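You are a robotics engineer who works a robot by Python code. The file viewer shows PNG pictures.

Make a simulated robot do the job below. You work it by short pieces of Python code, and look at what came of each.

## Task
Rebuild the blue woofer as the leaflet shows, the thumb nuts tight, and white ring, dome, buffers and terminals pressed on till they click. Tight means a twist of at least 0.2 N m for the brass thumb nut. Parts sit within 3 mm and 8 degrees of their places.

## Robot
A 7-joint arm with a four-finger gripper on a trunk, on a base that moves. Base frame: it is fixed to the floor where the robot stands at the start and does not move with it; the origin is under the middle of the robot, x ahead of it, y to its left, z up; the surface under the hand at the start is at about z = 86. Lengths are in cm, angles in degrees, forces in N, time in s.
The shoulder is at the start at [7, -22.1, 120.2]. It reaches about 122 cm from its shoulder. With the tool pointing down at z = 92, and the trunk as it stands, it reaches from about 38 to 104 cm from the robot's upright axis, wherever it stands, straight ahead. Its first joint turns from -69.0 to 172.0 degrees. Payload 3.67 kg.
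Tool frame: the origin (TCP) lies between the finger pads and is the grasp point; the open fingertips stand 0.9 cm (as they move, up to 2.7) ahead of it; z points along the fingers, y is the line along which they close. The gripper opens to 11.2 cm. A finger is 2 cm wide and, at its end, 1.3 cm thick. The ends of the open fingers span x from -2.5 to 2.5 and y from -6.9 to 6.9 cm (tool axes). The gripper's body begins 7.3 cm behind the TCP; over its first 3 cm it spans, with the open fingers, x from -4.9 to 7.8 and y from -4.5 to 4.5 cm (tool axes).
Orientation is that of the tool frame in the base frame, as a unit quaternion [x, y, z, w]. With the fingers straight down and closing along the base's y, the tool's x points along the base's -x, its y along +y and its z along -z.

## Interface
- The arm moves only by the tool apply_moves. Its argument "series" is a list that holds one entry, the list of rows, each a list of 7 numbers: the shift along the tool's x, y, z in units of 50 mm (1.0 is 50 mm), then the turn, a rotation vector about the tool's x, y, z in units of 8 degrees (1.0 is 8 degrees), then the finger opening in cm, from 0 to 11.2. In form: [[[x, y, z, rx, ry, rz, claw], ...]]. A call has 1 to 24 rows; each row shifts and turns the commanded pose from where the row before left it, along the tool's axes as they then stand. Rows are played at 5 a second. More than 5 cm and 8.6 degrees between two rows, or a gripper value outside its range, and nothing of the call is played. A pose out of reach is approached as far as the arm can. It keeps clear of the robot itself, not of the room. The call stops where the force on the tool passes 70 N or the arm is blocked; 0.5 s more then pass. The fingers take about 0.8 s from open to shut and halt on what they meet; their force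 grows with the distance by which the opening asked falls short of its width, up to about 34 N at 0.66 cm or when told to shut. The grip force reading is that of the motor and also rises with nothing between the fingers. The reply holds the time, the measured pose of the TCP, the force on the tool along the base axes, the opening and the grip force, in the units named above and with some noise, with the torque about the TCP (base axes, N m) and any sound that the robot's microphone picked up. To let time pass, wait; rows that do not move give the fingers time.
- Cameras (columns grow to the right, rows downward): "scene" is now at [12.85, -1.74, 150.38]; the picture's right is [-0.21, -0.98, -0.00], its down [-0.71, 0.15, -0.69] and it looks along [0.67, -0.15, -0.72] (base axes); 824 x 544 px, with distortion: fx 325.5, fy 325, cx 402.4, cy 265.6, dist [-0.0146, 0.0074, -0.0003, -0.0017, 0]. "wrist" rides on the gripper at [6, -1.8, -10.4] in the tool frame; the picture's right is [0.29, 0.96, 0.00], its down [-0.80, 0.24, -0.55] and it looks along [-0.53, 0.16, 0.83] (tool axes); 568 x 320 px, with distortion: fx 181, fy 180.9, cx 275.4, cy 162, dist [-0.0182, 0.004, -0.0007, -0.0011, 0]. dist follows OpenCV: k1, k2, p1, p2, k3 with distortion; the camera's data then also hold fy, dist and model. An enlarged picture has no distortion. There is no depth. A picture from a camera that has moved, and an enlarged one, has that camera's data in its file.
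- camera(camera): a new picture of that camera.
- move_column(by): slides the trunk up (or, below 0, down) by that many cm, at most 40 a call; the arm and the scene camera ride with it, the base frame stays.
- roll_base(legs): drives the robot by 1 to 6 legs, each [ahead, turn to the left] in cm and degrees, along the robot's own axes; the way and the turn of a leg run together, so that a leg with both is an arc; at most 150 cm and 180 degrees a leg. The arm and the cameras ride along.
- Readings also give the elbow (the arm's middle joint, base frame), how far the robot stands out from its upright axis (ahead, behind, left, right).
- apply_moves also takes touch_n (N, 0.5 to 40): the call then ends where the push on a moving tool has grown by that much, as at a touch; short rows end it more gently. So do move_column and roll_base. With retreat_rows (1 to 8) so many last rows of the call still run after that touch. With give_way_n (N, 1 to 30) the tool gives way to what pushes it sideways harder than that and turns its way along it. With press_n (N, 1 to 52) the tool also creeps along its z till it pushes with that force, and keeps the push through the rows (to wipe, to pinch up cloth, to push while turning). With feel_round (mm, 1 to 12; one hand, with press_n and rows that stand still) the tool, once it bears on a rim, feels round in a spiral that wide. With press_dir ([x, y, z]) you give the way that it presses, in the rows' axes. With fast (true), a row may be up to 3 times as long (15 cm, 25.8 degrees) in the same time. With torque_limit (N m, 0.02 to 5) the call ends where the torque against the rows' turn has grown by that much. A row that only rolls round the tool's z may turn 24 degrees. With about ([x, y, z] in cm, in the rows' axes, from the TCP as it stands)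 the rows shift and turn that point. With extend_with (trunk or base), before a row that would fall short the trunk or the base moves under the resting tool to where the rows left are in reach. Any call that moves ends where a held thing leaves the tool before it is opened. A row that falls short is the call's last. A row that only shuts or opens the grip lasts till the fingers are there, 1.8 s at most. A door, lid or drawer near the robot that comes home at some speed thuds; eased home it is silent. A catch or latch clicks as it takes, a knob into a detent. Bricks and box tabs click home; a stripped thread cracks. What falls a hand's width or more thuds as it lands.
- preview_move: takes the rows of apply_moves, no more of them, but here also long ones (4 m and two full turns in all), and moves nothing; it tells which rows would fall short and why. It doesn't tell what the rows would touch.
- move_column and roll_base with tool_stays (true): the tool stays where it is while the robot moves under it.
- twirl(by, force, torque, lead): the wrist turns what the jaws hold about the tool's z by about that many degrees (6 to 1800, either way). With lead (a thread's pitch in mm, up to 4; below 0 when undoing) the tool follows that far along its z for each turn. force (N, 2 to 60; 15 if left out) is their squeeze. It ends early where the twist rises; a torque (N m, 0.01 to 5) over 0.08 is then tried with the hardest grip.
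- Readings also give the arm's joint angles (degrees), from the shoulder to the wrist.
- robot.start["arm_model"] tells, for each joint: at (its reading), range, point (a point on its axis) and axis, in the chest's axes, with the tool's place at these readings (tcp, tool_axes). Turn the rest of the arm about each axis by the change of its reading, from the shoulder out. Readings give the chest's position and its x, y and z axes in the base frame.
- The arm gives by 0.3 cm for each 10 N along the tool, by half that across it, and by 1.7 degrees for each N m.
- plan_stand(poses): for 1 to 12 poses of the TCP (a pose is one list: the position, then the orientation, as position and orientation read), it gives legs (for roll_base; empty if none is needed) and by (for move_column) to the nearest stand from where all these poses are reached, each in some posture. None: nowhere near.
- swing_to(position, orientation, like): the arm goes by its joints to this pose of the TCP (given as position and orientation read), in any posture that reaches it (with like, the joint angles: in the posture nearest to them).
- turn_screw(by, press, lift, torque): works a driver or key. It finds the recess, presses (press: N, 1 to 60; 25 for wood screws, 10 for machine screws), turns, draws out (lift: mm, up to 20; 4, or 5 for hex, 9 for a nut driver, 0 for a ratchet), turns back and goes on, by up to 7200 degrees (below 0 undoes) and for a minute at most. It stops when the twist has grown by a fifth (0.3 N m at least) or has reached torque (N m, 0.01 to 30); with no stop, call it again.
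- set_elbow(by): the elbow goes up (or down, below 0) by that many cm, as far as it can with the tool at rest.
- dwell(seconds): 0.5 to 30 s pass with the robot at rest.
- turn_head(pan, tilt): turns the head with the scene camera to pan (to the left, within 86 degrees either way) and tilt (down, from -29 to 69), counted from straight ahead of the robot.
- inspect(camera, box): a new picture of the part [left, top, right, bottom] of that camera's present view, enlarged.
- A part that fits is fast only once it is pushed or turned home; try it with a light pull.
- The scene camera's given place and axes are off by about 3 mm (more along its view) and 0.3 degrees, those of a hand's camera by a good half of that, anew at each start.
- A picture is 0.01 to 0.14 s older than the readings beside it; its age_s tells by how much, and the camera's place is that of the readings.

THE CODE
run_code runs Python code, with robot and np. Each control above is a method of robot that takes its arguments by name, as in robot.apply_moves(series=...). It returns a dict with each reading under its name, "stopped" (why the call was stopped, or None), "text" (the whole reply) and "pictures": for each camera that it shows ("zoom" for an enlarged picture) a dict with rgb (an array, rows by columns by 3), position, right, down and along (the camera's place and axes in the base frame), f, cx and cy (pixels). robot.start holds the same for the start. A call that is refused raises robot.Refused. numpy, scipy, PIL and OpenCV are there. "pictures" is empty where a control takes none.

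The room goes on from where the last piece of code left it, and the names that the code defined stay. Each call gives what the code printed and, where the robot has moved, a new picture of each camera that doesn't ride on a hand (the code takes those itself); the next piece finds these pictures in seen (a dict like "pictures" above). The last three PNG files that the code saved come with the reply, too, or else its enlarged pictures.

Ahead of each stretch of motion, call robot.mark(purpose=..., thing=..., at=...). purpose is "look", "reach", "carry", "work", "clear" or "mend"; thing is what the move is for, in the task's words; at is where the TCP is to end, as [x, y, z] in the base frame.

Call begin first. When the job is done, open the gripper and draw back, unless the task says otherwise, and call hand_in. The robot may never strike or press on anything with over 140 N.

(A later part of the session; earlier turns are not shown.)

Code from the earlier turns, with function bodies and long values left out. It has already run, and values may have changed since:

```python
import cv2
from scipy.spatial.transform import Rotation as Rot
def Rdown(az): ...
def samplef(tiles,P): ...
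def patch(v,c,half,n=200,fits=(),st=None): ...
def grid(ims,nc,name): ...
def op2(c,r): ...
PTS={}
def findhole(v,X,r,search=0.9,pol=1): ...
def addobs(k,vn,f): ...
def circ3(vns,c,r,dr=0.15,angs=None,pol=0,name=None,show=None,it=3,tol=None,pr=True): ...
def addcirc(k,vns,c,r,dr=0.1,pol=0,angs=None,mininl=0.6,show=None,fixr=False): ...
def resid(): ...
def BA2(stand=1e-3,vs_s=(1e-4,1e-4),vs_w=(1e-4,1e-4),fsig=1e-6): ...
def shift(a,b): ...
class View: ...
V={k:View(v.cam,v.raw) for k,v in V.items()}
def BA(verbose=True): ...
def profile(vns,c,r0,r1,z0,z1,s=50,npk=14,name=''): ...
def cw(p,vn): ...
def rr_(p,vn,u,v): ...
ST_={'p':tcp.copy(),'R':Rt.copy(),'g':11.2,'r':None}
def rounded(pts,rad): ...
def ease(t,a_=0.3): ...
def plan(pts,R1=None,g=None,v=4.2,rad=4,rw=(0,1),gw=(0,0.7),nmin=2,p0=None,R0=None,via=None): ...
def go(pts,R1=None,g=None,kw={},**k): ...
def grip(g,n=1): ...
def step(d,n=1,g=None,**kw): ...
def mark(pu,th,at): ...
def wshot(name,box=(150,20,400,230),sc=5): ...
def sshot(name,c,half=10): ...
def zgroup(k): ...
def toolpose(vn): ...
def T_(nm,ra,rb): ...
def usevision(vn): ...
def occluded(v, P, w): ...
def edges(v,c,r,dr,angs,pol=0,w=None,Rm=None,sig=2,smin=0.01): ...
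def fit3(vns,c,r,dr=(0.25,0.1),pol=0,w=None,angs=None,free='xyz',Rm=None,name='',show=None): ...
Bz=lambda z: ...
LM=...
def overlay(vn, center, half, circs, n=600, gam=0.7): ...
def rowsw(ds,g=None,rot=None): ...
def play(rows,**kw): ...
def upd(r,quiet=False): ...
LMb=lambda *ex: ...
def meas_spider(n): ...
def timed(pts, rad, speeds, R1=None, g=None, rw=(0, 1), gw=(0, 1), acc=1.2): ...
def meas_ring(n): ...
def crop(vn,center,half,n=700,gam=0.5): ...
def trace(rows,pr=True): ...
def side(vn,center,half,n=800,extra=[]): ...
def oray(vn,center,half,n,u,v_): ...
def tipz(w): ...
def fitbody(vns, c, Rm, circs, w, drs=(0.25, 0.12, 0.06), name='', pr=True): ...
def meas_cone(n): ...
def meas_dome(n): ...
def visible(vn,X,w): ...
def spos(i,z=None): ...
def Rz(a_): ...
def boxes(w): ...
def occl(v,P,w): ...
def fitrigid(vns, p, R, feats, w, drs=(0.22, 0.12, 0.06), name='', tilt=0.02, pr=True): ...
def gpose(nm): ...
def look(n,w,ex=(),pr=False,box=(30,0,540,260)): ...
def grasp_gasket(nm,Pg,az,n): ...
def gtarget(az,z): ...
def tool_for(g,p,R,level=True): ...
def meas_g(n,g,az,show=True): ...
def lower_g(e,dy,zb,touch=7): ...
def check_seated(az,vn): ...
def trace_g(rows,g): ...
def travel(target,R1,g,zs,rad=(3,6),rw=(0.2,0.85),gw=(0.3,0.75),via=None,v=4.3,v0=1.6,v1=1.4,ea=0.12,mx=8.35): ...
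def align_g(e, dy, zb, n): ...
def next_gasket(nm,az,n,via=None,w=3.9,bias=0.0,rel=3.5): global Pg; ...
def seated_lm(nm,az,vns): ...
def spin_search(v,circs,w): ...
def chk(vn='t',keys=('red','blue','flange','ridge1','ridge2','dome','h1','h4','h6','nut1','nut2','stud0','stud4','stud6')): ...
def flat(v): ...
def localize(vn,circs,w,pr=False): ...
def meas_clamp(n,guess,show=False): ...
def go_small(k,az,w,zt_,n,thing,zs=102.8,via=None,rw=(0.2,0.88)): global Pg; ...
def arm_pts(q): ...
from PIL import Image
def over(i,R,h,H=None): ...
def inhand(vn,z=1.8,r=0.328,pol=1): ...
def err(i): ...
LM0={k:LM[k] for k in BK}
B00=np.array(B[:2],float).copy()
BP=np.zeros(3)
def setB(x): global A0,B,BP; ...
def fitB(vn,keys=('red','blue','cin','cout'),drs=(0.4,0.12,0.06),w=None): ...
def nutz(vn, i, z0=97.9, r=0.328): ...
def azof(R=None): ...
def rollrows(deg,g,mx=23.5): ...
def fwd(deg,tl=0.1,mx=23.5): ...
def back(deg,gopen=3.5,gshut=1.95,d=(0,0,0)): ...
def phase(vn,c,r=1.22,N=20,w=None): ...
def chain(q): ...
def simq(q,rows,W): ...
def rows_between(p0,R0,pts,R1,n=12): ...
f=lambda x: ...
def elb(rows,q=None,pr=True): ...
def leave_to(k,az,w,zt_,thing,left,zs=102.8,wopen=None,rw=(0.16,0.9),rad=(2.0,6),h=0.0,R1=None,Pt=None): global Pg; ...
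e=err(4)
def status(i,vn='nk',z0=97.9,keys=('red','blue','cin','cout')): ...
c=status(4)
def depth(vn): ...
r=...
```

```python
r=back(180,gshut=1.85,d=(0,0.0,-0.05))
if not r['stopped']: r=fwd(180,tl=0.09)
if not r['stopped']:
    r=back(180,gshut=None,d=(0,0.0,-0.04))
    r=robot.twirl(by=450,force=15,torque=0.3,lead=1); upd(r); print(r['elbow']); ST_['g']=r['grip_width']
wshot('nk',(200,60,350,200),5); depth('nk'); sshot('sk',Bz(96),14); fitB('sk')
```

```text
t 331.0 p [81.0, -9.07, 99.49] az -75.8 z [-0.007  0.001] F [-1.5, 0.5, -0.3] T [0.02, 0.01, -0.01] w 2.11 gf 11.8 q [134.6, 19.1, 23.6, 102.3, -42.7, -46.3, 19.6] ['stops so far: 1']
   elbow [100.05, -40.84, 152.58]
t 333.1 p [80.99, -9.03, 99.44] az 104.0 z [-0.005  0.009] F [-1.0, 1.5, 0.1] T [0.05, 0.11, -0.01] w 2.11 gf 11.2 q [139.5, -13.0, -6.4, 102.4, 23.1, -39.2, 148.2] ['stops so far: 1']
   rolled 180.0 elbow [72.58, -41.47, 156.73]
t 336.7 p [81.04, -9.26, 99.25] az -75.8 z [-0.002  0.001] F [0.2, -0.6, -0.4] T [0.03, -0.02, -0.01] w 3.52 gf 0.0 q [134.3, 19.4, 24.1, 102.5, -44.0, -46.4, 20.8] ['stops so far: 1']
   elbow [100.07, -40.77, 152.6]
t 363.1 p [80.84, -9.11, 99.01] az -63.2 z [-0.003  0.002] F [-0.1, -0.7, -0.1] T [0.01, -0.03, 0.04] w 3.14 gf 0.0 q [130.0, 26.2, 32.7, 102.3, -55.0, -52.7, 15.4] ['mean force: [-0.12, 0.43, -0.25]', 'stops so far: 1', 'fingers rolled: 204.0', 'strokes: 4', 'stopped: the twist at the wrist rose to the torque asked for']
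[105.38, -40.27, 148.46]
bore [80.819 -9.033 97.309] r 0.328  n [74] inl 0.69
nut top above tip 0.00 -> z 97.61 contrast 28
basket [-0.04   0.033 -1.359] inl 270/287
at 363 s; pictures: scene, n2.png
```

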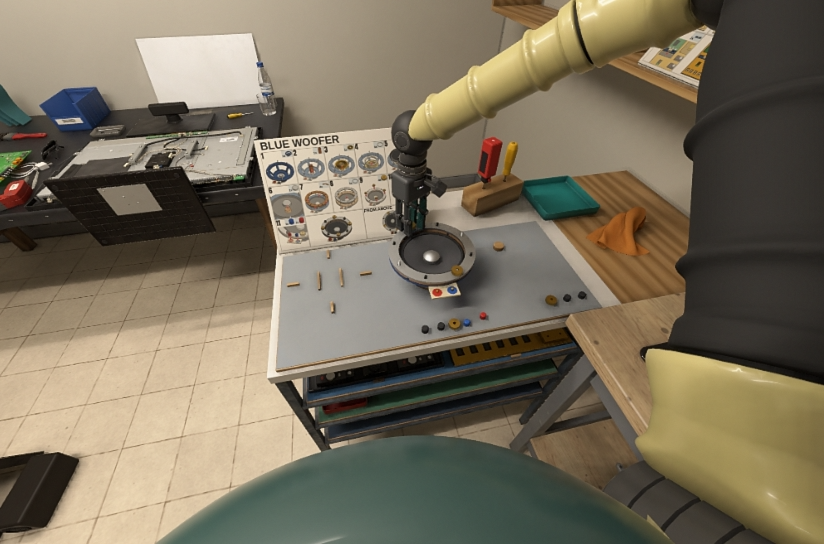

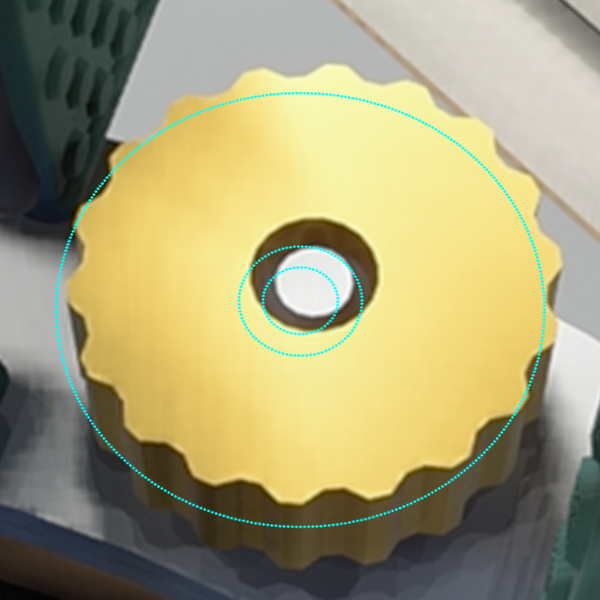

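```python
def addnut(i):
    LM.pop('stud%d'%i,None); LM0['n%d'%i]=(np.r_[B00,0]+Rz(-BP[2])@(spos(i,97.69)-np.r_[B00+BP[:2],0]),0.328,0); LM['n%d'%i]=(spos(i,97.69),0.328,0)
addnut(4); v=look('nk',3.14); c=nutz('nk',4,97.7)
def virtual(rows,q=None):
    Q,E=elb(rows,q); p,R=ST_['p'].copy(),ST_['R'].copy()
    for x in rows: p=p+R@np.array(x[:3])*5; R=R@Rot.from_rotvec(np.radians(np.array(x[3:6])*8)).as_matrix()
    ST_['p'],ST_['R']=p,R; return Q[-1]
sav=dict(ST_)
for az1,az2 in ((-110,-76),(-165,-76),(-165,-100)):
    ST_.update(sav); print(az1,az2)
    q=virtual(travel([*PTS['nut4'][:2],90.4],Rdown(az1),3.4,102.8))
    q=virtual(travel(spos(2,100.7),Rdown(az2),3.4,102.8),q); elb(rollrows(180,2),q); elb(rollrows(-45,2),q)
ST_.update(sav)
```

```text
score 69/190 nk dv [ 0.04  0.06  0.02  0.17 -0.1  -0.21] sd 0.014 0.057 inl 205/269 
vision-reading [0.044 0.041 0.019] [ 0.12 -0.21  0.2 ]
bore [80.885 -9.011 97.7  ] r 0.328  n [90] inl 1.00
 on axis [80.878 -9.003 97.681] side [0.005 0.004]
-110 -76
elbow max x [123. -63. 149.] end [123. -63. 149.] q [155.  49.  -9. 128. -76. -39.  54.] J2 min 26
elbow max x [123. -63. 149.] end [113. -49. 151.] q [140.  36.  23. 111. -57. -52.  23.] J2 min 36
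elbow max x [112. -49. 152.] end [ 87. -45. 161.] q [145.   3.  -5. 111.   2. -34. 156.] J2 min 3
elbow max x [117. -49. 147.] end [117. -49. 147.] q [136.  41.  30. 111. -64. -58. -18.] J2 min 37
-165 -76
elbow max x [115. -63. 158.] end [112. -55. 156.] q [150.  32. -16. 128. -56. -22.  95.] J2 min 26
elbow max x [116. -62. 157.] end [113. -49. 151.] q [140.  35.  23. 112. -57. -51.  24.] J2 min 32
elbow max x [111. -49. 152.] end [ 86. -45. 161.] q [145.   2.  -5. 112.   3. -33. 155.] J2 min 2
elbow max x [116. -49. 148.] end [116. -49. 148.] q [137.  41.  30. 112. -64. -57. -17.] J2 min 36
-165 -100
elbow max x [115. -63. 158.] end [112. -55. 156.] q [150.  32. -16. 128. -56. -22.  95.] J2 min 26
elbow max x [114. -65. 159.] end [110. -49. 153.] q [142.  32.  20. 112. -53. -48.  45.] J2 min 32
elbow max x [109. -49. 154.] end [ 83. -45. 161.] q [145.  -2.  -8. 112.  11. -34. 172.] J2 min -2
elbow max x [115. -49. 149.] end [115. -49. 149.] q [138.  39.  27. 112. -61. -55.   5.] J2 min 33
at 363 s; pictures: 2273_zoom.png, 2274_zoom.png, 2275_zoom.png
```

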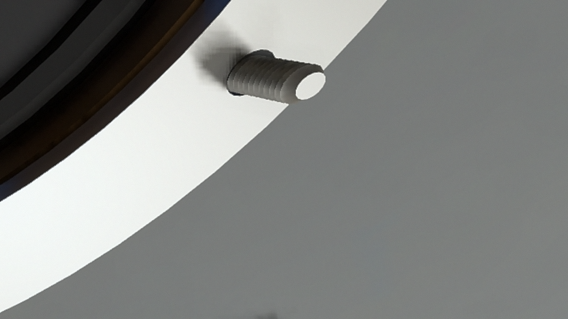

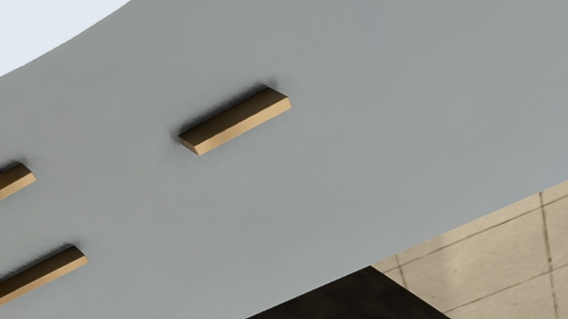

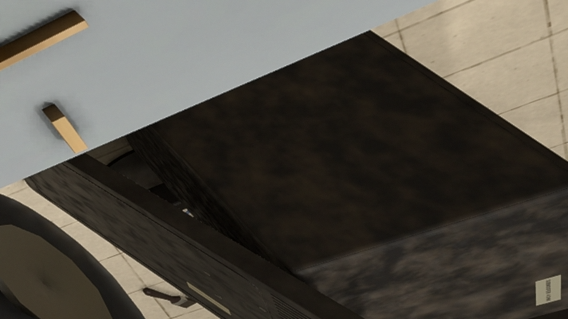

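```python
def swivel(q,dz):
    q=np.array(q,float); z0=arm_pts(q)[3][2]
    for k in range(400):
        n=np.linalg.svd(chain(q)[2])[2][-1]; n=n*np.sign(-n[1]); q2=q+0.5*n
        if arm_pts(q2)[3][2]<arm_pts(q)[3][2] or arm_pts(q)[3][2]>=z0+dz: break
        q=q2
    return q
for dz in (6,8):
    ST_.update(sav); q=virtual(plan([ST_['p']+[0,0,3]])); q=swivel(q,dz); print('dz',dz,q.round(0),arm_pts(q)[3].round(0))
    print(' nut4'); q=virtual(travel([*PTS['nut4'][:2],90.4],Rdown(-105),3.4,102.8),q)
    print(' stud2'); q=virtual(travel(spos(2,100.7),Rdown(-70),3.4,102.8),q); elb(rollrows(180,2),q); elb(rollrows(-45,2),q)
    print(' nut1'); q=virtual(travel([*PTS['nut1'][:2],90.4],Rdown(-183),3.4,102.8),q)
    print(' stud6'); q=virtual(travel(spos(6,100.7),Rdown(-60),3.4,102.8),q); elb(rollrows(180,2),q); elb(rollrows(-45,2),q)
    print(' buf4'); q=virtual(travel([*PTS['buf4'][:2],90.4],Rdown(-150),3.4,102.8),q)
ST_.update(sav)
```

```text
elbow max x [106. -42. 150.] end [106. -42. 150.] q [132.  27.  34. 102. -54. -55.  15.] J2 min 26
dz 6 [138.  15.  19. 102. -35. -45.   1.] [ 96. -42. 156.]
 nut4
elbow max x [108. -61. 162.] end [108. -52. 158.] q [148.  26. -19. 128. -40. -17.  20.] J2 min 15
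 stud2
elbow max x [108. -61. 162.] end [103. -48. 157.] q [144.  22.  10. 111. -38. -40.   3.] J2 min 22
elbow max x [101. -47. 158.] end [ 74. -43. 158.] q [142. -12. -17. 111.  33. -39. 123.] J2 min -12
elbow max x [109. -48. 154.] end [109. -48. 154.] q [142.  30.  17. 111. -50. -47. -33.] J2 min 23
 nut1
elbow max x [103. -48. 158.] end [ 81. -44. 160.] q [144.  -3.   1. 137.  14.  -7.  79.] J2 min -3
 stud6
elbow max x [ 92. -47. 161.] end [ 91. -46. 160.] q [145.   9.  22. 119. -36. -35.  11.] J2 min -3
elbow max x [ 89. -46. 161.] end [ 62. -50. 160.] q [151. -24.  -1. 119.  39. -36. 125.] J2 min -24
elbow max x [ 98. -44. 157.] end [ 98. -44. 157.] q [141.  18.  29. 119. -50. -42. -23.] J2 min 11
 buf4
elbow max x [108. -53. 158.] end [108. -53. 158.] q [149.  27. -27. 125. -22. -16.  41.] J2 min 10
elbow max x [106. -42. 150.] end [106. -42. 150.] q [132.  27.  34. 102. -54. -55.  15.] J2 min 26
dz 8 [140.   8.  13. 102. -22. -42.  -8.] [ 91. -42. 158.]
 nut4
elbow max x [104. -50. 158.] end [104. -50. 158.] q [146.  22. -21. 128. -22. -14.   4.] J2 min 9
 stud2
elbow max x [104. -50. 159.] end [ 97. -47. 160.] q [145.  15.   4. 111. -24. -36.  -8.] J2 min 15
elbow max x [ 95. -46. 160.] end [ 68. -42. 156.] q [139. -19. -24. 111.  45. -44. 114.] J2 min -19
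elbow max x [104. -48. 157.] end [104. -48. 157.] q [144.  23.  11. 111. -40. -41. -40.] J2 min 16
 nut1
elbow max x [ 97. -47. 160.] end [ 80. -44. 160.] q [144.  -5.   0. 137.  31.  -7.  62.] J2 min -6
 stud6
elbow max x [ 86. -48. 163.] end [ 85. -47. 162.] q [147.   3.  17. 119. -21. -31.  -2.] J2 min -7
elbow max x [ 84. -47. 162.] end [ 56. -51. 157.] q [150. -32.  -7. 119.  50. -42. 116.] J2 min -32
elbow max x [ 92. -45. 160.] end [ 92. -45. 160.] q [144.  11.  23. 119. -39. -36. -32.] J2 min 4
 buf4
elbow max x [105. -50. 158.] end [105. -50. 158.] q [146.  23. -29. 125.  -4. -15.  25.] J2 min 3
at 363 s; pictures: none, as the robot has not moved
```

```python
mark('clear','brass thumb nut',ST_['p']+[0,0,2.6])
play(rowsw([[0,0,0.3],[0,0,0.9],[0,0,1.0],[0,0,0.4]],g=3.4))
Pg=np.array([*PTS['nut4'][:2],87.85+tipz(3.4)]); mark('reach','brass thumb nut',Pg)
r=robot.set_elbow(by=6); upd(r); print(r['elbow'])
p=ST_['p']; rows=timed([[p[0]+3,p[1]-2.7,102.6],[Pg[0],Pg[1],102.6],Pg],[2,6.5],[(0,3.0),(8,4.3),(-9,4.0),(-0.01,1.3)],Rdown(-104),3.4,rw=(0.05,0.8))
Q,E=elb(rows); o=trace(rows)
```

```text
t 364.1 p [80.85, -9.06, 101.7] az -63.2 z [-0.005  0.003] F [-0.4, 0.0, 0.3] T [0.01, -0.01, 0.01] w 3.44 gf 0.1 q [131.9, 26.5, 33.2, 102.2, -53.4, -54.5, 14.5] ['stops so far: 1']
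t 365.3 p [80.86, -9.15, 101.64] az -63.2 z [-0.003  0.002] F [-0.5, -0.4, 0.7] T [0.0, -0.03, 0.01] w 3.44 gf 0.1 q [137.6, 15.5, 20.2, 102.2, -35.9, -45.2, 2.3] ['stops so far: 1']
[96.38, -41.8, 155.34]
elbow max x [108. -59. 161.] end [108. -52. 157.] q [148.  27. -18. 127. -42. -18.  21.] J2 min 16
[ 81.3  -9.6 101.8] w 3.4 tip z 99.2 r 5.9..11.9
[ 82.6 -10.8 102.2] w 3.4 tip z 99.6 r 4.4..10.7
[ 84.8 -12.7 102.6] w 3.4 tip z 100.0 r 2.0..9.1
[ 87.6 -15.2 102.6] w 3.4 tip z 100.0 r 1.9..8.5
[ 90.6 -17.9 102.6] w 3.4 tip z 100.0 r 3.8..10.6
[ 93.6 -20.6 102.6] w 3.4 tip z 100.0 r 6.5..14.0
[ 96.5 -23.2 102.6] w 3.4 tip z 100.0 r 10.1..17.7
[ 99.4 -25.8 102.6] w 3.4 tip z 100.0 r 13.8..21.4
[102.3 -28.4 102.6] w 3.4 tip z 100.0 r 17.6..25.2
[105.1 -30.9 102.5] w 3.4 tip z 99.9 r 21.3..28.9
[107.6 -33.2 100.9] w 3.4 tip z 98.4 r 24.7..32.2
[108.8 -34.2  97.7] w 3.4 tip z 95.1 r 26.3..33.6
[108.8 -34.3  94.8] w 3.4 tip z 92.3 r 26.4..33.7
[108.8 -34.3  92.7] w 3.4 tip z 90.1 r 26.4..33.7
[108.8 -34.3  91.1] w 3.4 tip z 88.5 r 26.4..33.7
[108.8 -34.3  90.4] w 3.4 tip z 87.8 r 26.4..33.7
at 365 s; pictures: scene
```

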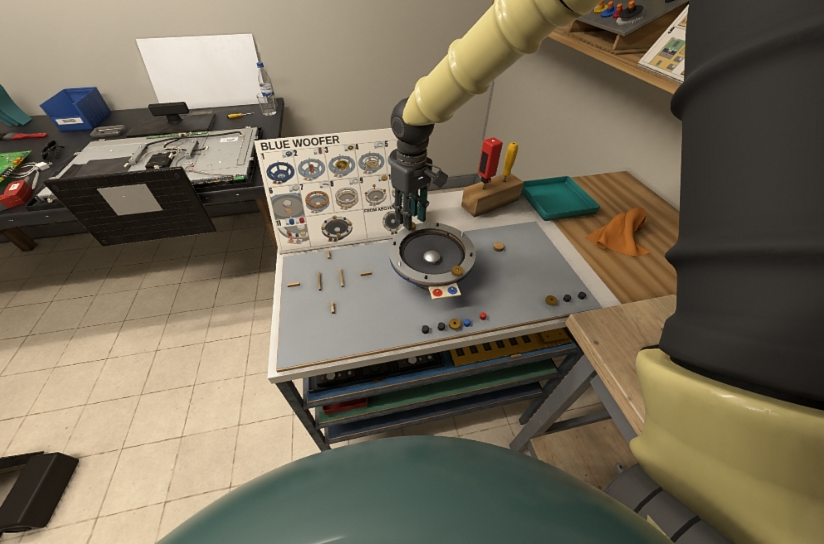

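```python
play(rows); print(ST_['r']['elbow'])
v=look('n4a',3.4); print(ST_['p']-Pg)
Image.fromarray(overlay('n4a',PTS['nut4'],5,[(PTS['nut4'],0.328),(PTS['buf3'],0.57)],700)).save('n2.png')
```

```text
t 368.9 p [109.01, -34.1, 90.45] az -103.6 z [0.    0.003] F [-0.1, 0.1, -0.8] T [0.02, 0.01, 0.0] w 3.44 gf 0.0 q [148.3, 27.3, -18.2, 126.4, -41.3, -18.2, 19.8] ['stops so far: 1']
[108.39, -51.93, 157.12]
score 39/81 n4a dv [ 0.01 -0.01 -0.12  0.07  0.02 -0.01] sd 0.010 0.025 inl 93/105 
vision-reading [0.059 0.162 0.008] [ 0.2  -0.05  0.27]
[0.1107 0.2118 0.0216]
at 369 s; pictures: scene, n2.png
```

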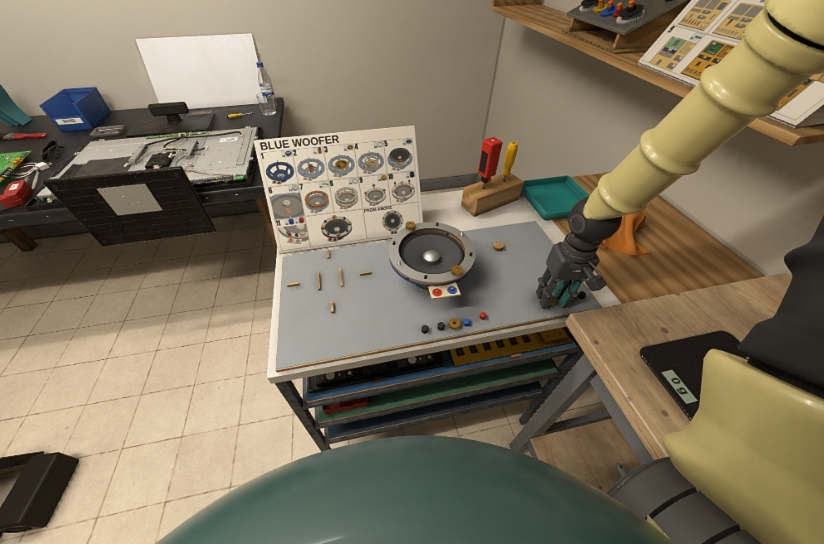

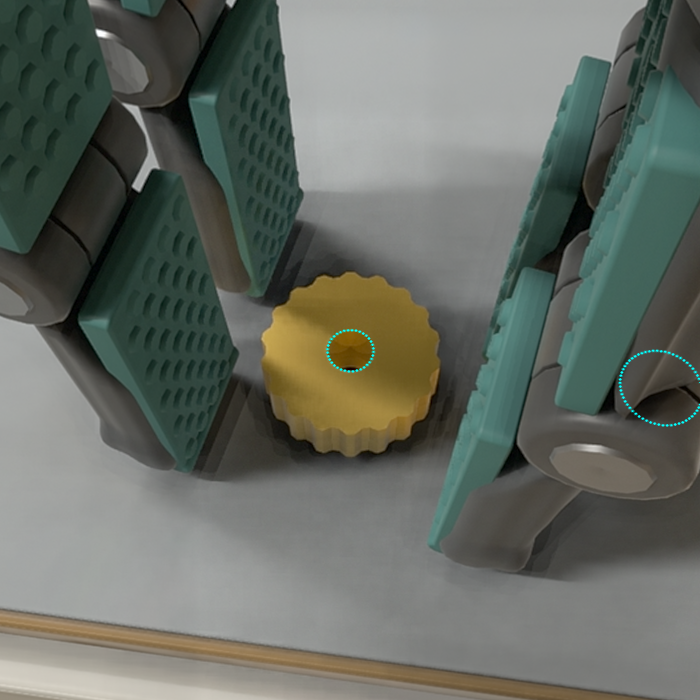

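```python
d=Pg-ST_['p']; d[2]=0
r=play(rowsw([0.9*d],g=3.1)+[[0,0,0,0,0,0,3.0],[0,0,0,0,0,0,1.8]]); w=r['grip_width']; LM.pop('nut4')
v=look('n4b',w); print('top of nut in tool z',ST_['p'][2]-88.61); c=inhand('n4b',1.8)
Image.fromarray(overlay('n4b',c,3,[(c,0.328),(c,1.3)],600)).save('n2.png')
```

```text
t 370.1 p [108.95, -34.21, 90.37] az -103.6 z [-0.002  0.003] F [-0.5, 0.9, 0.5] T [0.04, 0.06, 0.02] w 2.13 gf 12.7 q [148.3, 27.5, -18.3, 126.5, -41.3, -18.1, 19.7] ['mean force: [-0.26, 0.24, 0.55]', 'stops so far: 1']
score 22/59 n4b dv [ 0.13 -0.07 -0.08  0.01 -0.03 -0.  ] sd 0.020 0.046 inl 70/80 
vision-reading [ 0.043  0.038 -0.063] [-0.    0.11  0.06]
top of nut in tool z 1.7366113195599269
in hand [108.931 -34.126  88.547] r 0.328  n [90] inl 0.92
 tool [-0.065  0.002  1.8  ]
at 370 s; pictures: scene, n2.png
```

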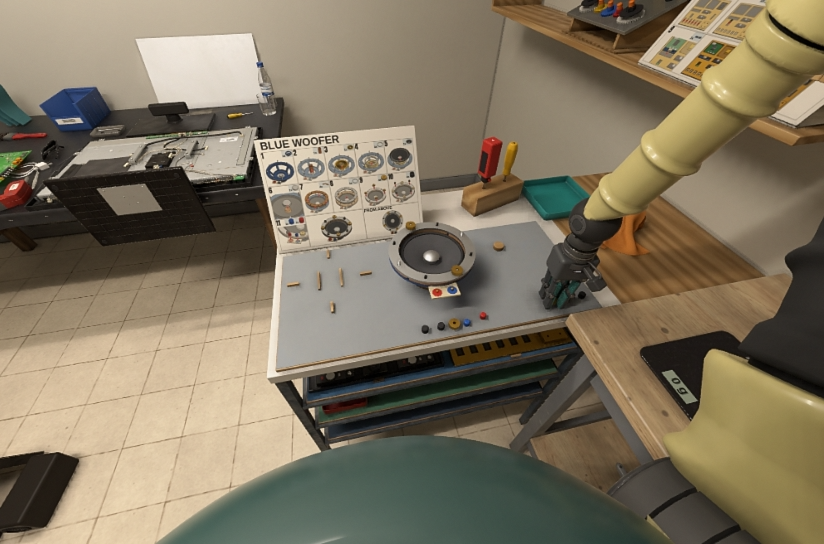

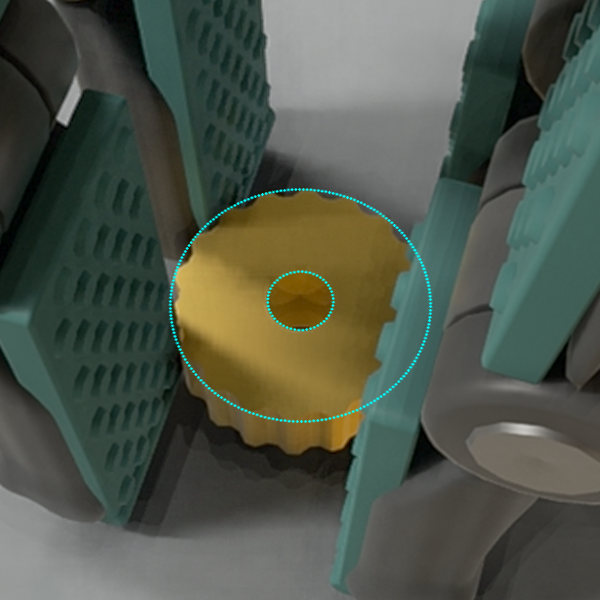

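```python
HN=np.array([-0.04,0.0,3.05]); R1=Rdown(-64); Pt=over(2,R1,0.4); mark('carry','brass thumb nut',Pt-[0,0,1.2])
rows=travel(Pt,R1,None,102.8,rad=(5,1.6),rw=(0.15,0.85)); Q,E=elb(rows); o=trace(rows,False); print(o.round(1).tolist()); elb(rollrows(200,2),Q[-1])
assert E[:,0].max()<114 and all(z>98.5 or a>12.5 for z,a,b in o)
play(rows); print(ST_['r']['elbow'])
sshot('sk',Bz(96),14); fitB('sk')
v=look('n4c',2.1,ex=('stud2',),pr=True); c=inhand('n4c',1.75); print('err',err(2))
ims=[overlay('n4c',LM[k][0],0.8,[(LM[k][0],LM[k][1])],300) for k in ('pin3','pin1','n4','n0')]; grid(ims,4,'g.png')
Image.fromarray(overlay('n4c',c,4,[(c,0.328),(c,1.3),(spos(2,96.41),0.4),LM['cin'][:2],LM['cout'][:2]],600)).save('n2.png')
```

```text
elbow max x [109. -61. 161.] end [104. -48. 157.] q [144.  24.  11. 110. -40. -42.  -2.] J2 min 24
[[88.5, 27.2, 33.0], [90.2, 27.2, 33.0], [92.9, 27.1, 33.1], [96.5, 26.9, 33.1], [99.7, 24.8, 31.1], [100.3, 21.0, 27.4], [100.3, 17.3, 23.8], [100.3, 13.8, 20.2], [100.3, 10.6, 16.9], [100.3, 8.4, 14.3], [100.2, 7.3, 12.8], [99.2, 7.1, 12.1], [98.5, 7.1, 12.0]]
elbow max x [102. -48. 158.] end [ 72. -43. 157.] q [141. -15. -20. 110.  37. -41. 134.] J2 min -15
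t 373.8 p [92.76, -15.0, 100.79] az -64.5 z [-0.002 -0.003] F [0.5, -0.3, 0.1] T [0.03, 0.01, 0.01] w 2.13 gf 12.2 q [143.4, 24.0, 11.0, 109.7, -40.0, -42.5, -2.3] ['stops so far: 1']
[104.14, -47.24, 156.63]
basket [-0.046  0.033 -1.353] inl 277/292
score 137/363 n4c dv [ 0.02  0.08  0.02  0.11 -0.01  0.  ] sd 0.007 0.021 inl 334/433 [(1.1, 20, -0.01, 0.9), (1.1, 21, -0.007, 0.9), (0.33, 24, -0.002, 1.0), (6.98, 40, -0.012, 0.5), (7.69, 54, -0.017, 0.5), (0.2, 24, 0.015, 0.3), (0.57, 11, 0.016, 0.8), (0.57, 19, 0.013, 0.6), (0.15, 24, 0.018, 0.9), (0.15, 24, 0.023, 0.5), (0.15, 24, 0.008, 0.9), (7.98, 59, 0.005, 1.0), (10.39, 65, 0.002, 0.9), (0.33, 24, -0.011, 1.0)]
vision-reading [ 0.12   0.093 -0.263] [-0.22  0.05 -0.32]
in hand [ 92.719 -14.941  98.966] r 0.328  n [90] inl 0.93
 tool [-0.043 -0.003  1.75 ]
err [0.183  0.1051 0.0562]
at 374 s; pictures: scene, g.png, n2.png
```

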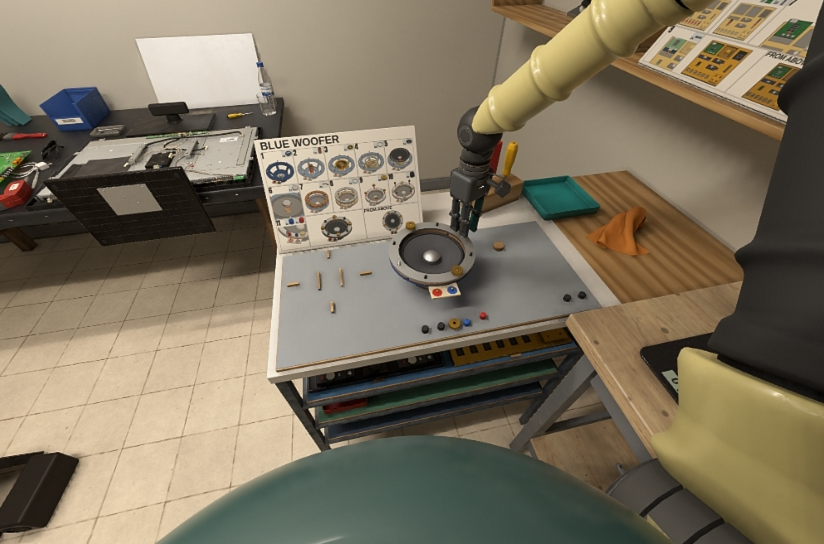

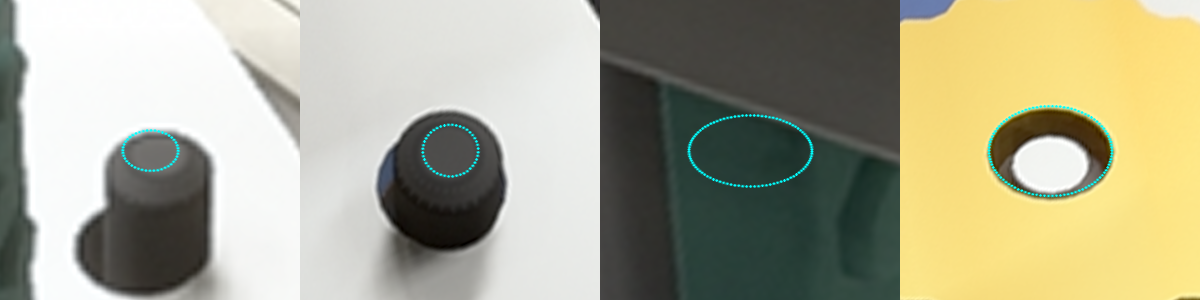

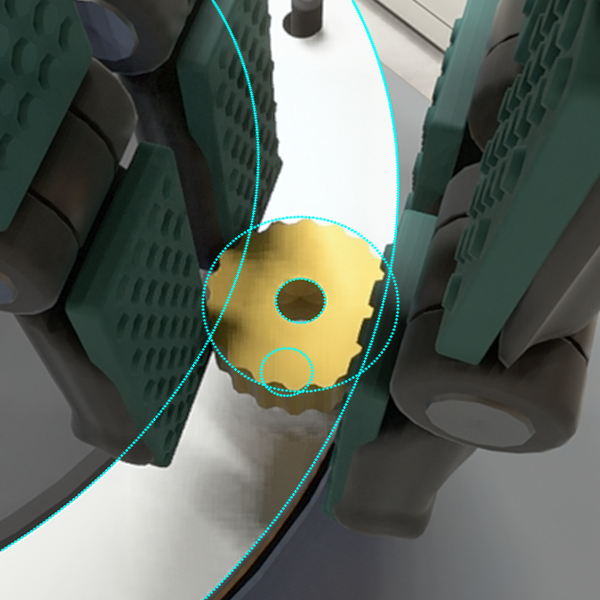

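```python
e=err(2); d=np.array([-0.8*e[0],-0.8*e[1],0.02])
play(rowsw([d*0.6,d*0.4]))
v=look('n4d',2.1,ex=('stud2',)); print('err',err(2))
```

```text
t 374.6 p [92.42, -15.08, 100.96] az -64.5 z [-0.002 -0.003] F [-0.8, 0.3, -0.4] T [0.03, -0.05, -0.03] w 2.13 gf 12.7 q [143.6, 23.8, 11.1, 109.9, -39.9, -42.5, -2.1] ['stops so far: 1']
score 137/373 n4d dv [-0.09 -0.02 -0.02  0.08 -0.03  0.12] sd 0.007 0.021 inl 334/442 
vision-reading [-0.042 -0.014  0.106] [ 0.05 -0.07 -0.03]
err [-0.0541  0.0039  0.2493]
at 375 s; pictures: scene, 2372_zoom.png, 2373_zoom.png, 2374_zoom.png
```

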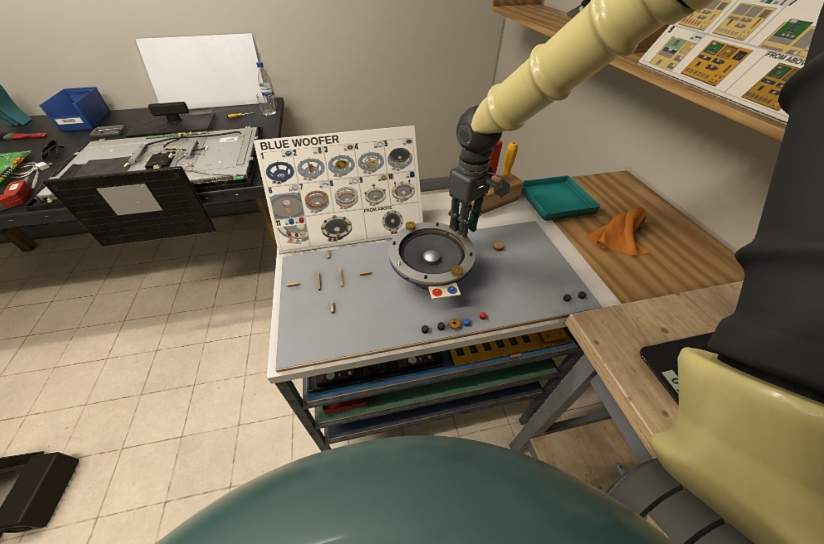

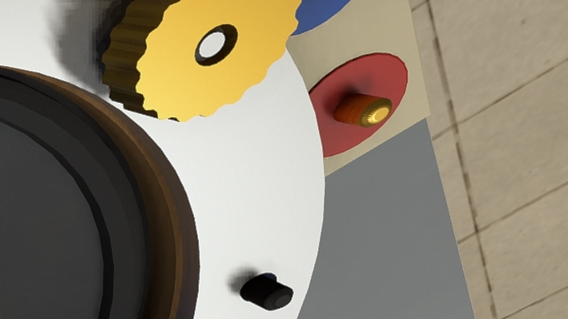

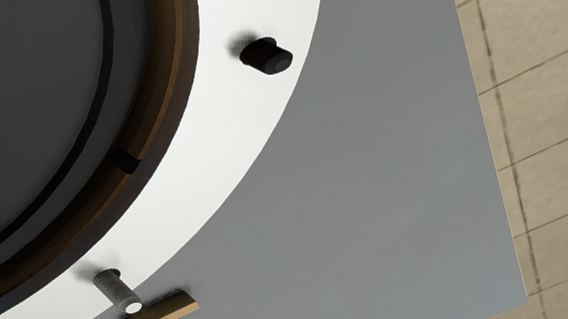

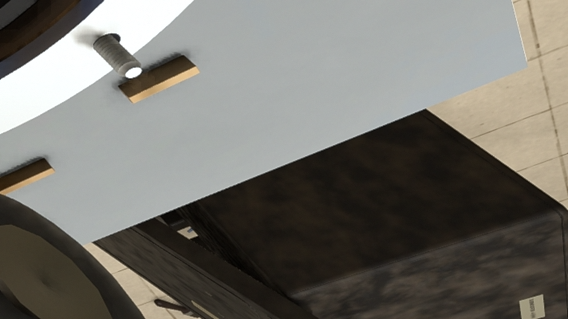

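```python
e=err(2)-[0.02,0,0]
r=play(rowsw([[-0.7*e[0],-0.7*e[1],-0.17]]+[[0,0,-0.15]]*8),touch_n=4.5)
v=look('n4e',2.1,ex=('stud2',)); print('err',err(2)); depth('n4e')
```

```text
t 376.8 p [92.62, -15.19, 99.91] az -64.5 z [-0.002 -0.003] F [2.1, 1.1, -1.4] T [-0.02, 0.0, 0.03] w 2.13 gf 12.6 q [142.8, 23.6, 10.8, 110.0, -40.2, -41.4, -1.9] ['stops so far: 1', "stopped in row 9: the force on the tool changed by as much as was asked; the commanded pose now lies on the row's line, as far along as the tool got"]
score 127/339 n4e dv [-0.13  0.05  0.03  0.07  0.01  0.07] sd 0.009 0.023 inl 297/394 
vision-reading [-0.035  0.096 -0.113] [-0.07 -0.05  0.1 ]
err [ 0.032  -0.0156 -0.863 ]
bore [ 92.588 -15.079  98.077] r 0.328  n [90] inl 1.00
nut top above tip 0.51 -> z 98.12 contrast 88
at 377 s; pictures: scene, n2.png
```

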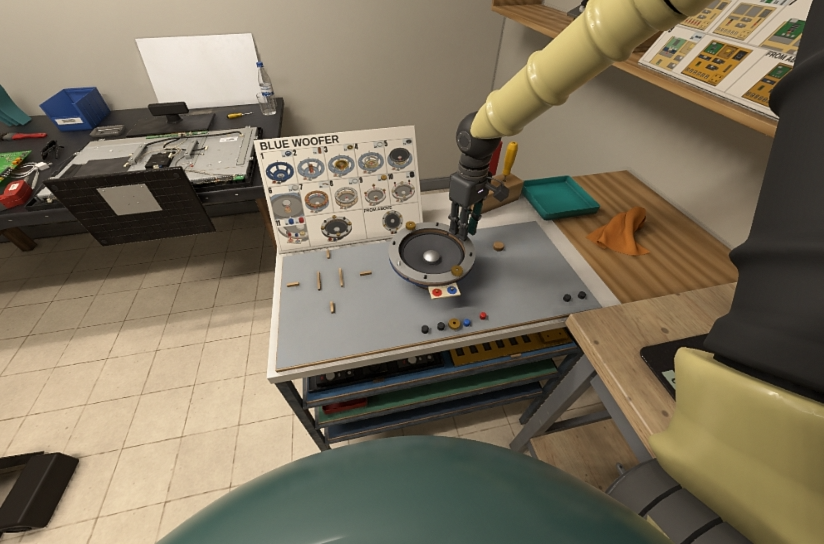

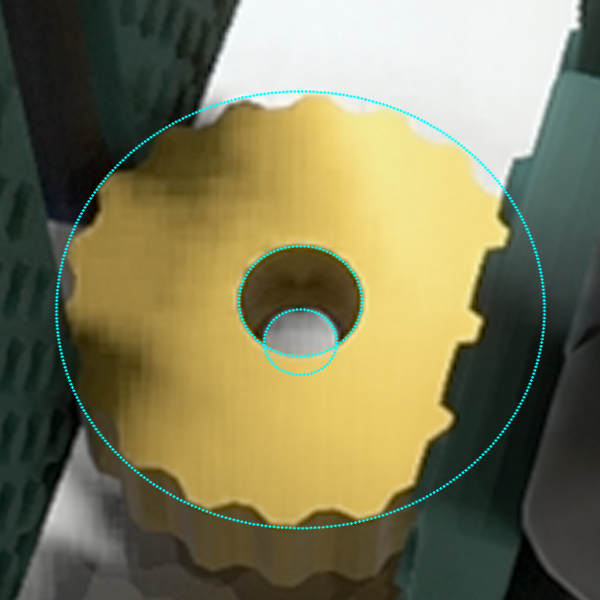

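```python
def rundown(i,n=7,deg=195,start=True):
    tot=0
    for k in range(n):
        if k==0 and start: r=play(rollrows(deg,ST_['g']),press_n=3,torque_limit=0.12)
        else:
            F=np.array(ST_['r']['wrist_force']); d=np.r_[np.clip(0.008*F[:2],-0.04,0.04),-0.045]
            r=back(deg,gshut=1.85,d=d)
            if r['stopped']: return r
            r=fwd(deg,tl=0.1)
        if r['stopped']: return r
        tot+=deg; assert r['elbow'][0]<116
    print('total',tot); return r
mark('work','brass thumb nut',ST_['p']-[0,0,0.4])
r=rundown(2,4)
wshot('nk',(200,60,350,200),5); depth('nk'); sshot('sk',Bz(96),14); fitB('sk')
```

```text
t 379.9 p [92.42, -15.22, 99.79] az 100.6 z [-0.     0.003] F [3.7, 2.3, 2.5] T [-0.02, -0.07, 0.01] w 2.13 gf 12.9 q [139.6, -14.6, -20.4, 110.1, 38.9, -40.2, 127.7] ['stops so far: 1']
t 384.5 p [92.53, -15.16, 99.61] az -64.0 z [0.001 0.002] F [-0.7, -0.8, 0.3] T [0.04, 0.01, -0.06] w 2.14 gf 10.1 q [142.7, 22.8, 10.1, 110.1, -39.3, -40.4, -3.0] ['stops so far: 1']
   elbow [103.23, -46.79, 156.59]
t 387.4 p [92.45, -15.16, 99.54] az 100.9 z [ 0.006 -0.002] F [1.3, -1.1, -0.7] T [0.03, -0.03, 0.0] w 2.08 gf 9.8 q [140.1, -12.7, -18.5, 110.0, 34.8, -38.9, 130.9] ['stops so far: 1']
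   rolled 194.9 elbow [73.7, -41.8, 157.3]
t 391.2 p [92.62, -15.19, 99.59] az -64.3 z [ 0.005 -0.003] F [-2.0, -0.2, 0.5] T [0.0, 0.01, -0.05] w 2.23 gf 16.4 q [142.5, 23.8, 11.2, 109.9, -41.2, -41.8, -1.2] ['stops so far: 1']
   elbow [103.97, -47.02, 156.03]
t 393.6 p [92.62, -15.16, 99.54] az 100.6 z [ 0.002 -0.001] F [3.4, 1.6, 0.1] T [0.0, 0.0, 0.03] w 2.16 gf 12.2 q [140.1, -12.8, -18.8, 110.0, 35.7, -39.1, 130.2] ['stops so far: 1']
   rolled 195.0 elbow [73.56, -41.73, 157.05]
t 397.1 p [92.58, -15.19, 99.67] az -64.3 z [ 0. -0.] F [-0.3, 2.8, 0.4] T [0.06, 0.01, 0.0] w 2.25 gf 16.8 q [142.7, 23.9, 11.0, 110.1, -40.9, -41.3, -1.5] ['stops so far: 1']
   elbow [104.04, -47.01, 156.21]
t 399.5 p [92.6, -15.0, 99.69] az 100.5 z [ 0.002 -0.004] F [1.3, -0.3, 2.2] T [-0.01, 0.13, 0.04] w 2.25 gf 15.2 q [140.1, -12.6, -18.6, 109.8, 35.0, -39.3, 130.9] ['stops so far: 1']
   rolled 195.1 elbow [73.85, -41.91, 156.92]
total 780
bore [ 92.653 -15.077  97.934] r 0.328  n [90] inl 0.97
nut top above tip 0.27 -> z 97.88 contrast 52
basket [-0.039  0.043 -1.532] inl 274/286
at 399 s; pictures: scene, n2.png
```

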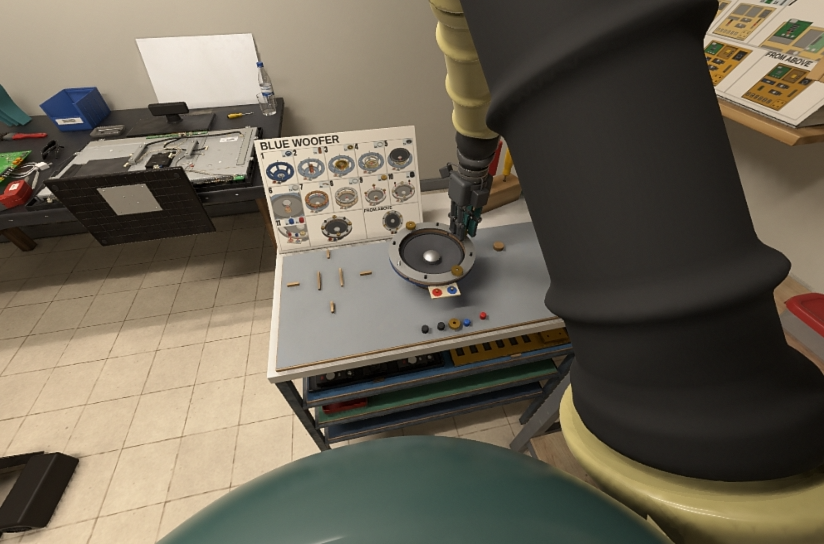

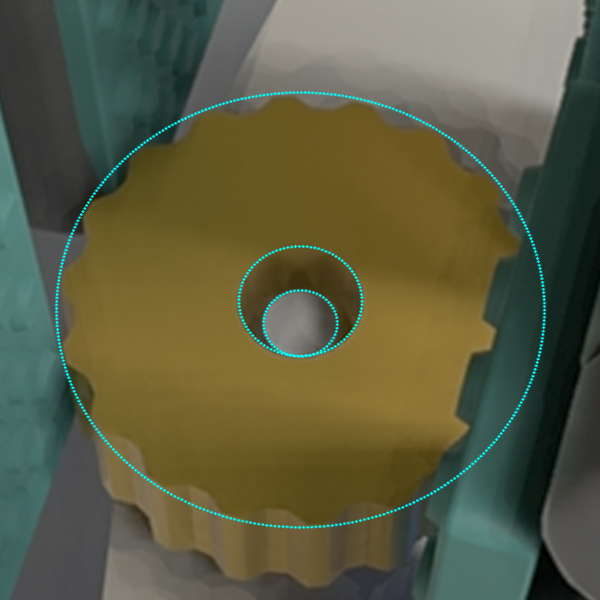

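```python
r=rundown(2,3,start=False)
wshot('nk',(200,60,350,200),5); depth('nk')
if not r['stopped']:
    r=back(120,gshut=None,d=(0,0.0,-0.03))
    r=robot.twirl(by=360,force=15,torque=0.3,lead=1); upd(r); print(r['elbow']); ST_['g']=r['grip_width']
sshot('sk',Bz(96),14); fitB('sk'); v=look('nk',ST_['r']['grip_width'],ex=('stud2',)); c=nutz('nk',2,97.7)
Image.fromarray(overlay('nk',c,3,[(c,0.328),(c,1.3),(spos(2),0.2)],700)).save('n2.png')
```

```text
t 403.0 p [92.56, -15.08, 99.57] az -64.3 z [0.003 0.001] F [0.0, -1.0, 0.6] T [-0.01, 0.03, 0.01] w 2.11 gf 11.1 q [142.4, 23.7, 11.0, 109.9, -40.9, -41.3, -1.6] ['stops so far: 1']
   elbow [104.13, -46.68, 156.03]
t 405.4 p [92.58, -15.12, 99.52] az 100.4 z [-0.002 -0.006] F [0.9, -0.8, 0.6] T [-0.01, 0.08, 0.01] w 2.06 gf 10.5 q [140.0, -12.5, -18.5, 109.8, 34.8, -39.3, 131.0] ['stops so far: 1']
   rolled 195.1 elbow [73.74, -41.73, 156.75]
t 409.1 p [92.63, -15.15, 99.61] az -64.1 z [ 0.002 -0.001] F [-2.3, 0.2, 1.0] T [-0.02, 0.0, 0.01] w 2.16 gf 12.8 q [142.4, 23.9, 11.0, 110.1, -41.2, -41.2, -1.4] ['stops so far: 1']
   elbow [103.98, -46.82, 156.24]
t 411.5 p [92.66, -15.16, 99.49] az 100.4 z [0.001 0.002] F [1.5, 1.7, 1.2] T [-0.01, 0.06, 0.02] w 2.13 gf 12.6 q [140.1, -12.4, -18.4, 110.1, 35.0, -38.5, 130.8] ['stops so far: 1']
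   rolled 195.1 elbow [73.6, -41.66, 157.1]
t 415.3 p [92.55, -15.22, 99.41] az -64.3 z [0.003 0.001] F [-1.8, -0.6, 0.0] T [0.01, 0.06, 0.02] w 2.26 gf 16.1 q [142.3, 23.9, 11.1, 110.0, -41.3, -41.1, -1.3] ['stops so far: 1']
   elbow [104.08, -46.74, 156.0]
t 417.7 p [92.56, -15.22, 99.36] az 100.8 z [-0.003 -0.003] F [-0.2, -0.9, 0.2] T [0.03, 0.15, 0.01] w 2.21 gf 15.2 q [139.9, -12.2, -18.3, 109.9, 34.6, -38.8, 130.9] ['stops so far: 1']
   rolled 194.9 elbow [74.18, -41.69, 157.12]
total 585
bore [ 92.787 -15.033  97.629] r 0.328  n [74] inl 0.70
nut top above tip 0.08 -> z 97.69 contrast 13
t 420.6 p [92.53, -15.34, 99.33] az -139.4 z [0.006 0.   ] F [-0.5, -0.3, -0.7] T [0.0, 0.0, 0.0] w 3.47 gf 0.1 q [143.8, 9.0, -1.0, 110.2, -12.8, -33.7, 50.8] ['stops so far: 1']
   elbow [92.2, -44.91, 159.57]
t 443.1 p [92.51, -15.24, 99.34] az -91.1 z [ 0.007 -0.007] F [-0.7, 0.1, -0.4] T [0.02, 0.01, 0.01] w 3.16 gf 0.0 q [139.5, 32.6, 19.6, 109.9, -54.0, -48.9, 34.8] ['mean force: [0.24, -0.09, 0.27]', 'stops so far: 1', 'fingers rolled: 113.0', 'strokes: 4', 'stopped: the twist at the wrist rose to the torque asked for']
[110.8, -47.71, 151.73]
basket [-0.015  0.027 -1.9  ] inl 274/288
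score 83/245 nk dv [ 0.05  0.06 -0.07  0.09 -0.06 -0.01] sd 0.011 0.030 inl 279/363 
vision-reading [0.036 0.08  0.004] [-0.1   0.01  0.22]
bore [ 92.629 -15.145  97.7  ] r 0.328  n [89] inl 0.96
 on axis [ 92.626 -15.137  97.682] side [0.037 0.009]
at 443 s; pictures: scene, n2.png
```

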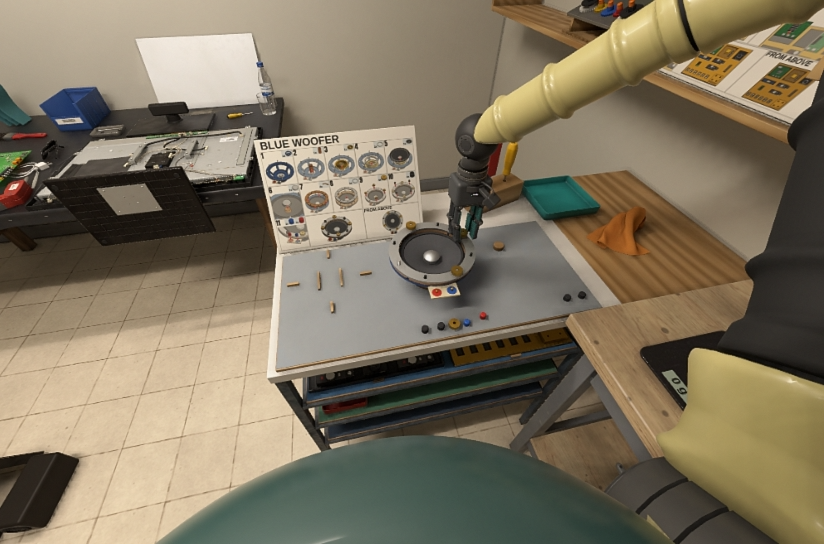

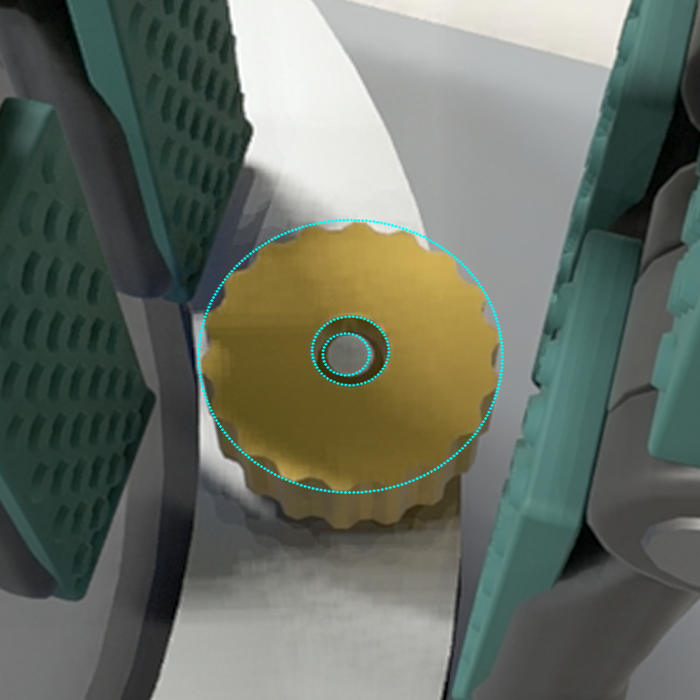

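```python
addnut(2)
s=sshot('sp',[83,-32,91],6)
def rect(vn,c,half,z,n=800):
    g=(np.arange(n)-n/2)*2*half/n; P=np.stack([c[0]+g[None,:]+0*g[:,None],c[1]-g[:,None]+0*g[None,:],z+0*g[None,:]+0*g[:,None]],-1)
    im=samplef(V[vn].t,P)[0]; im=((np.clip(im,0,255)/255)**0.75*255).astype(np.uint8).copy()
    for x in range(int(np.ceil(c[0]-half)),int(c[0]+half)+1):
        u=int(round((x-c[0])*n/2/half+n/2)); cv2.line(im,(u,0),(u,12),(255,0,0),1); cv2.putText(im,str(x),(u-10,26),0,0.4,(255,0,0),1)
    for y in range(int(np.ceil(c[1]-half)),int(c[1]+half)+1):
        u=int(round((c[1]-y)*n/2/half+n/2)); cv2.line(im,(0,u),(12,u),(255,0,0),1); cv2.putText(im,str(y),(14,u+4),0,0.4,(255,0,0),1)
    return im
Image.fromarray(rect('sp',(83,-31),5,94.92)).save('a.png'); Image.fromarray(rect('sp',(83,-34),7,87.31)).save('b.png')
for k in ('nut1','buf2','tblue','buf1','tred'): fit3(['sp'],LM[k][0],LM[k][1],(0.2,0.06),LM[k][2],None,None,'xy',name=k+str(LM[k][0].round(2)))
print(PTS['red'],PTS['blue'])
```

```text
nut1[ 83.91 -34.31  88.61] [ 83.906 -34.322  88.611] r 0.328  n [90] inl 1.00
buf2[ 80.92 -33.94  88.61] [ 80.921 -33.947  88.611] r 0.571  n [90] inl 0.97
tblue[ 86.87 -34.59  88.6 ] [ 86.896 -34.614  88.597] r 0.478  n [75] inl 0.64
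buf1[ 77.23 -33.71  88.61] [ 77.229 -33.719  88.612] r 0.570  n [90] inl 1.00
tred[ 91.23 -33.87  88.6 ] [ 91.234 -33.887  88.602] r 0.473  n [71] inl 0.73
[ 80.873  -29.6424  94.9317] [ 84.2547 -29.965   94.93  ]
at 443 s; pictures: a.png, b.png
```

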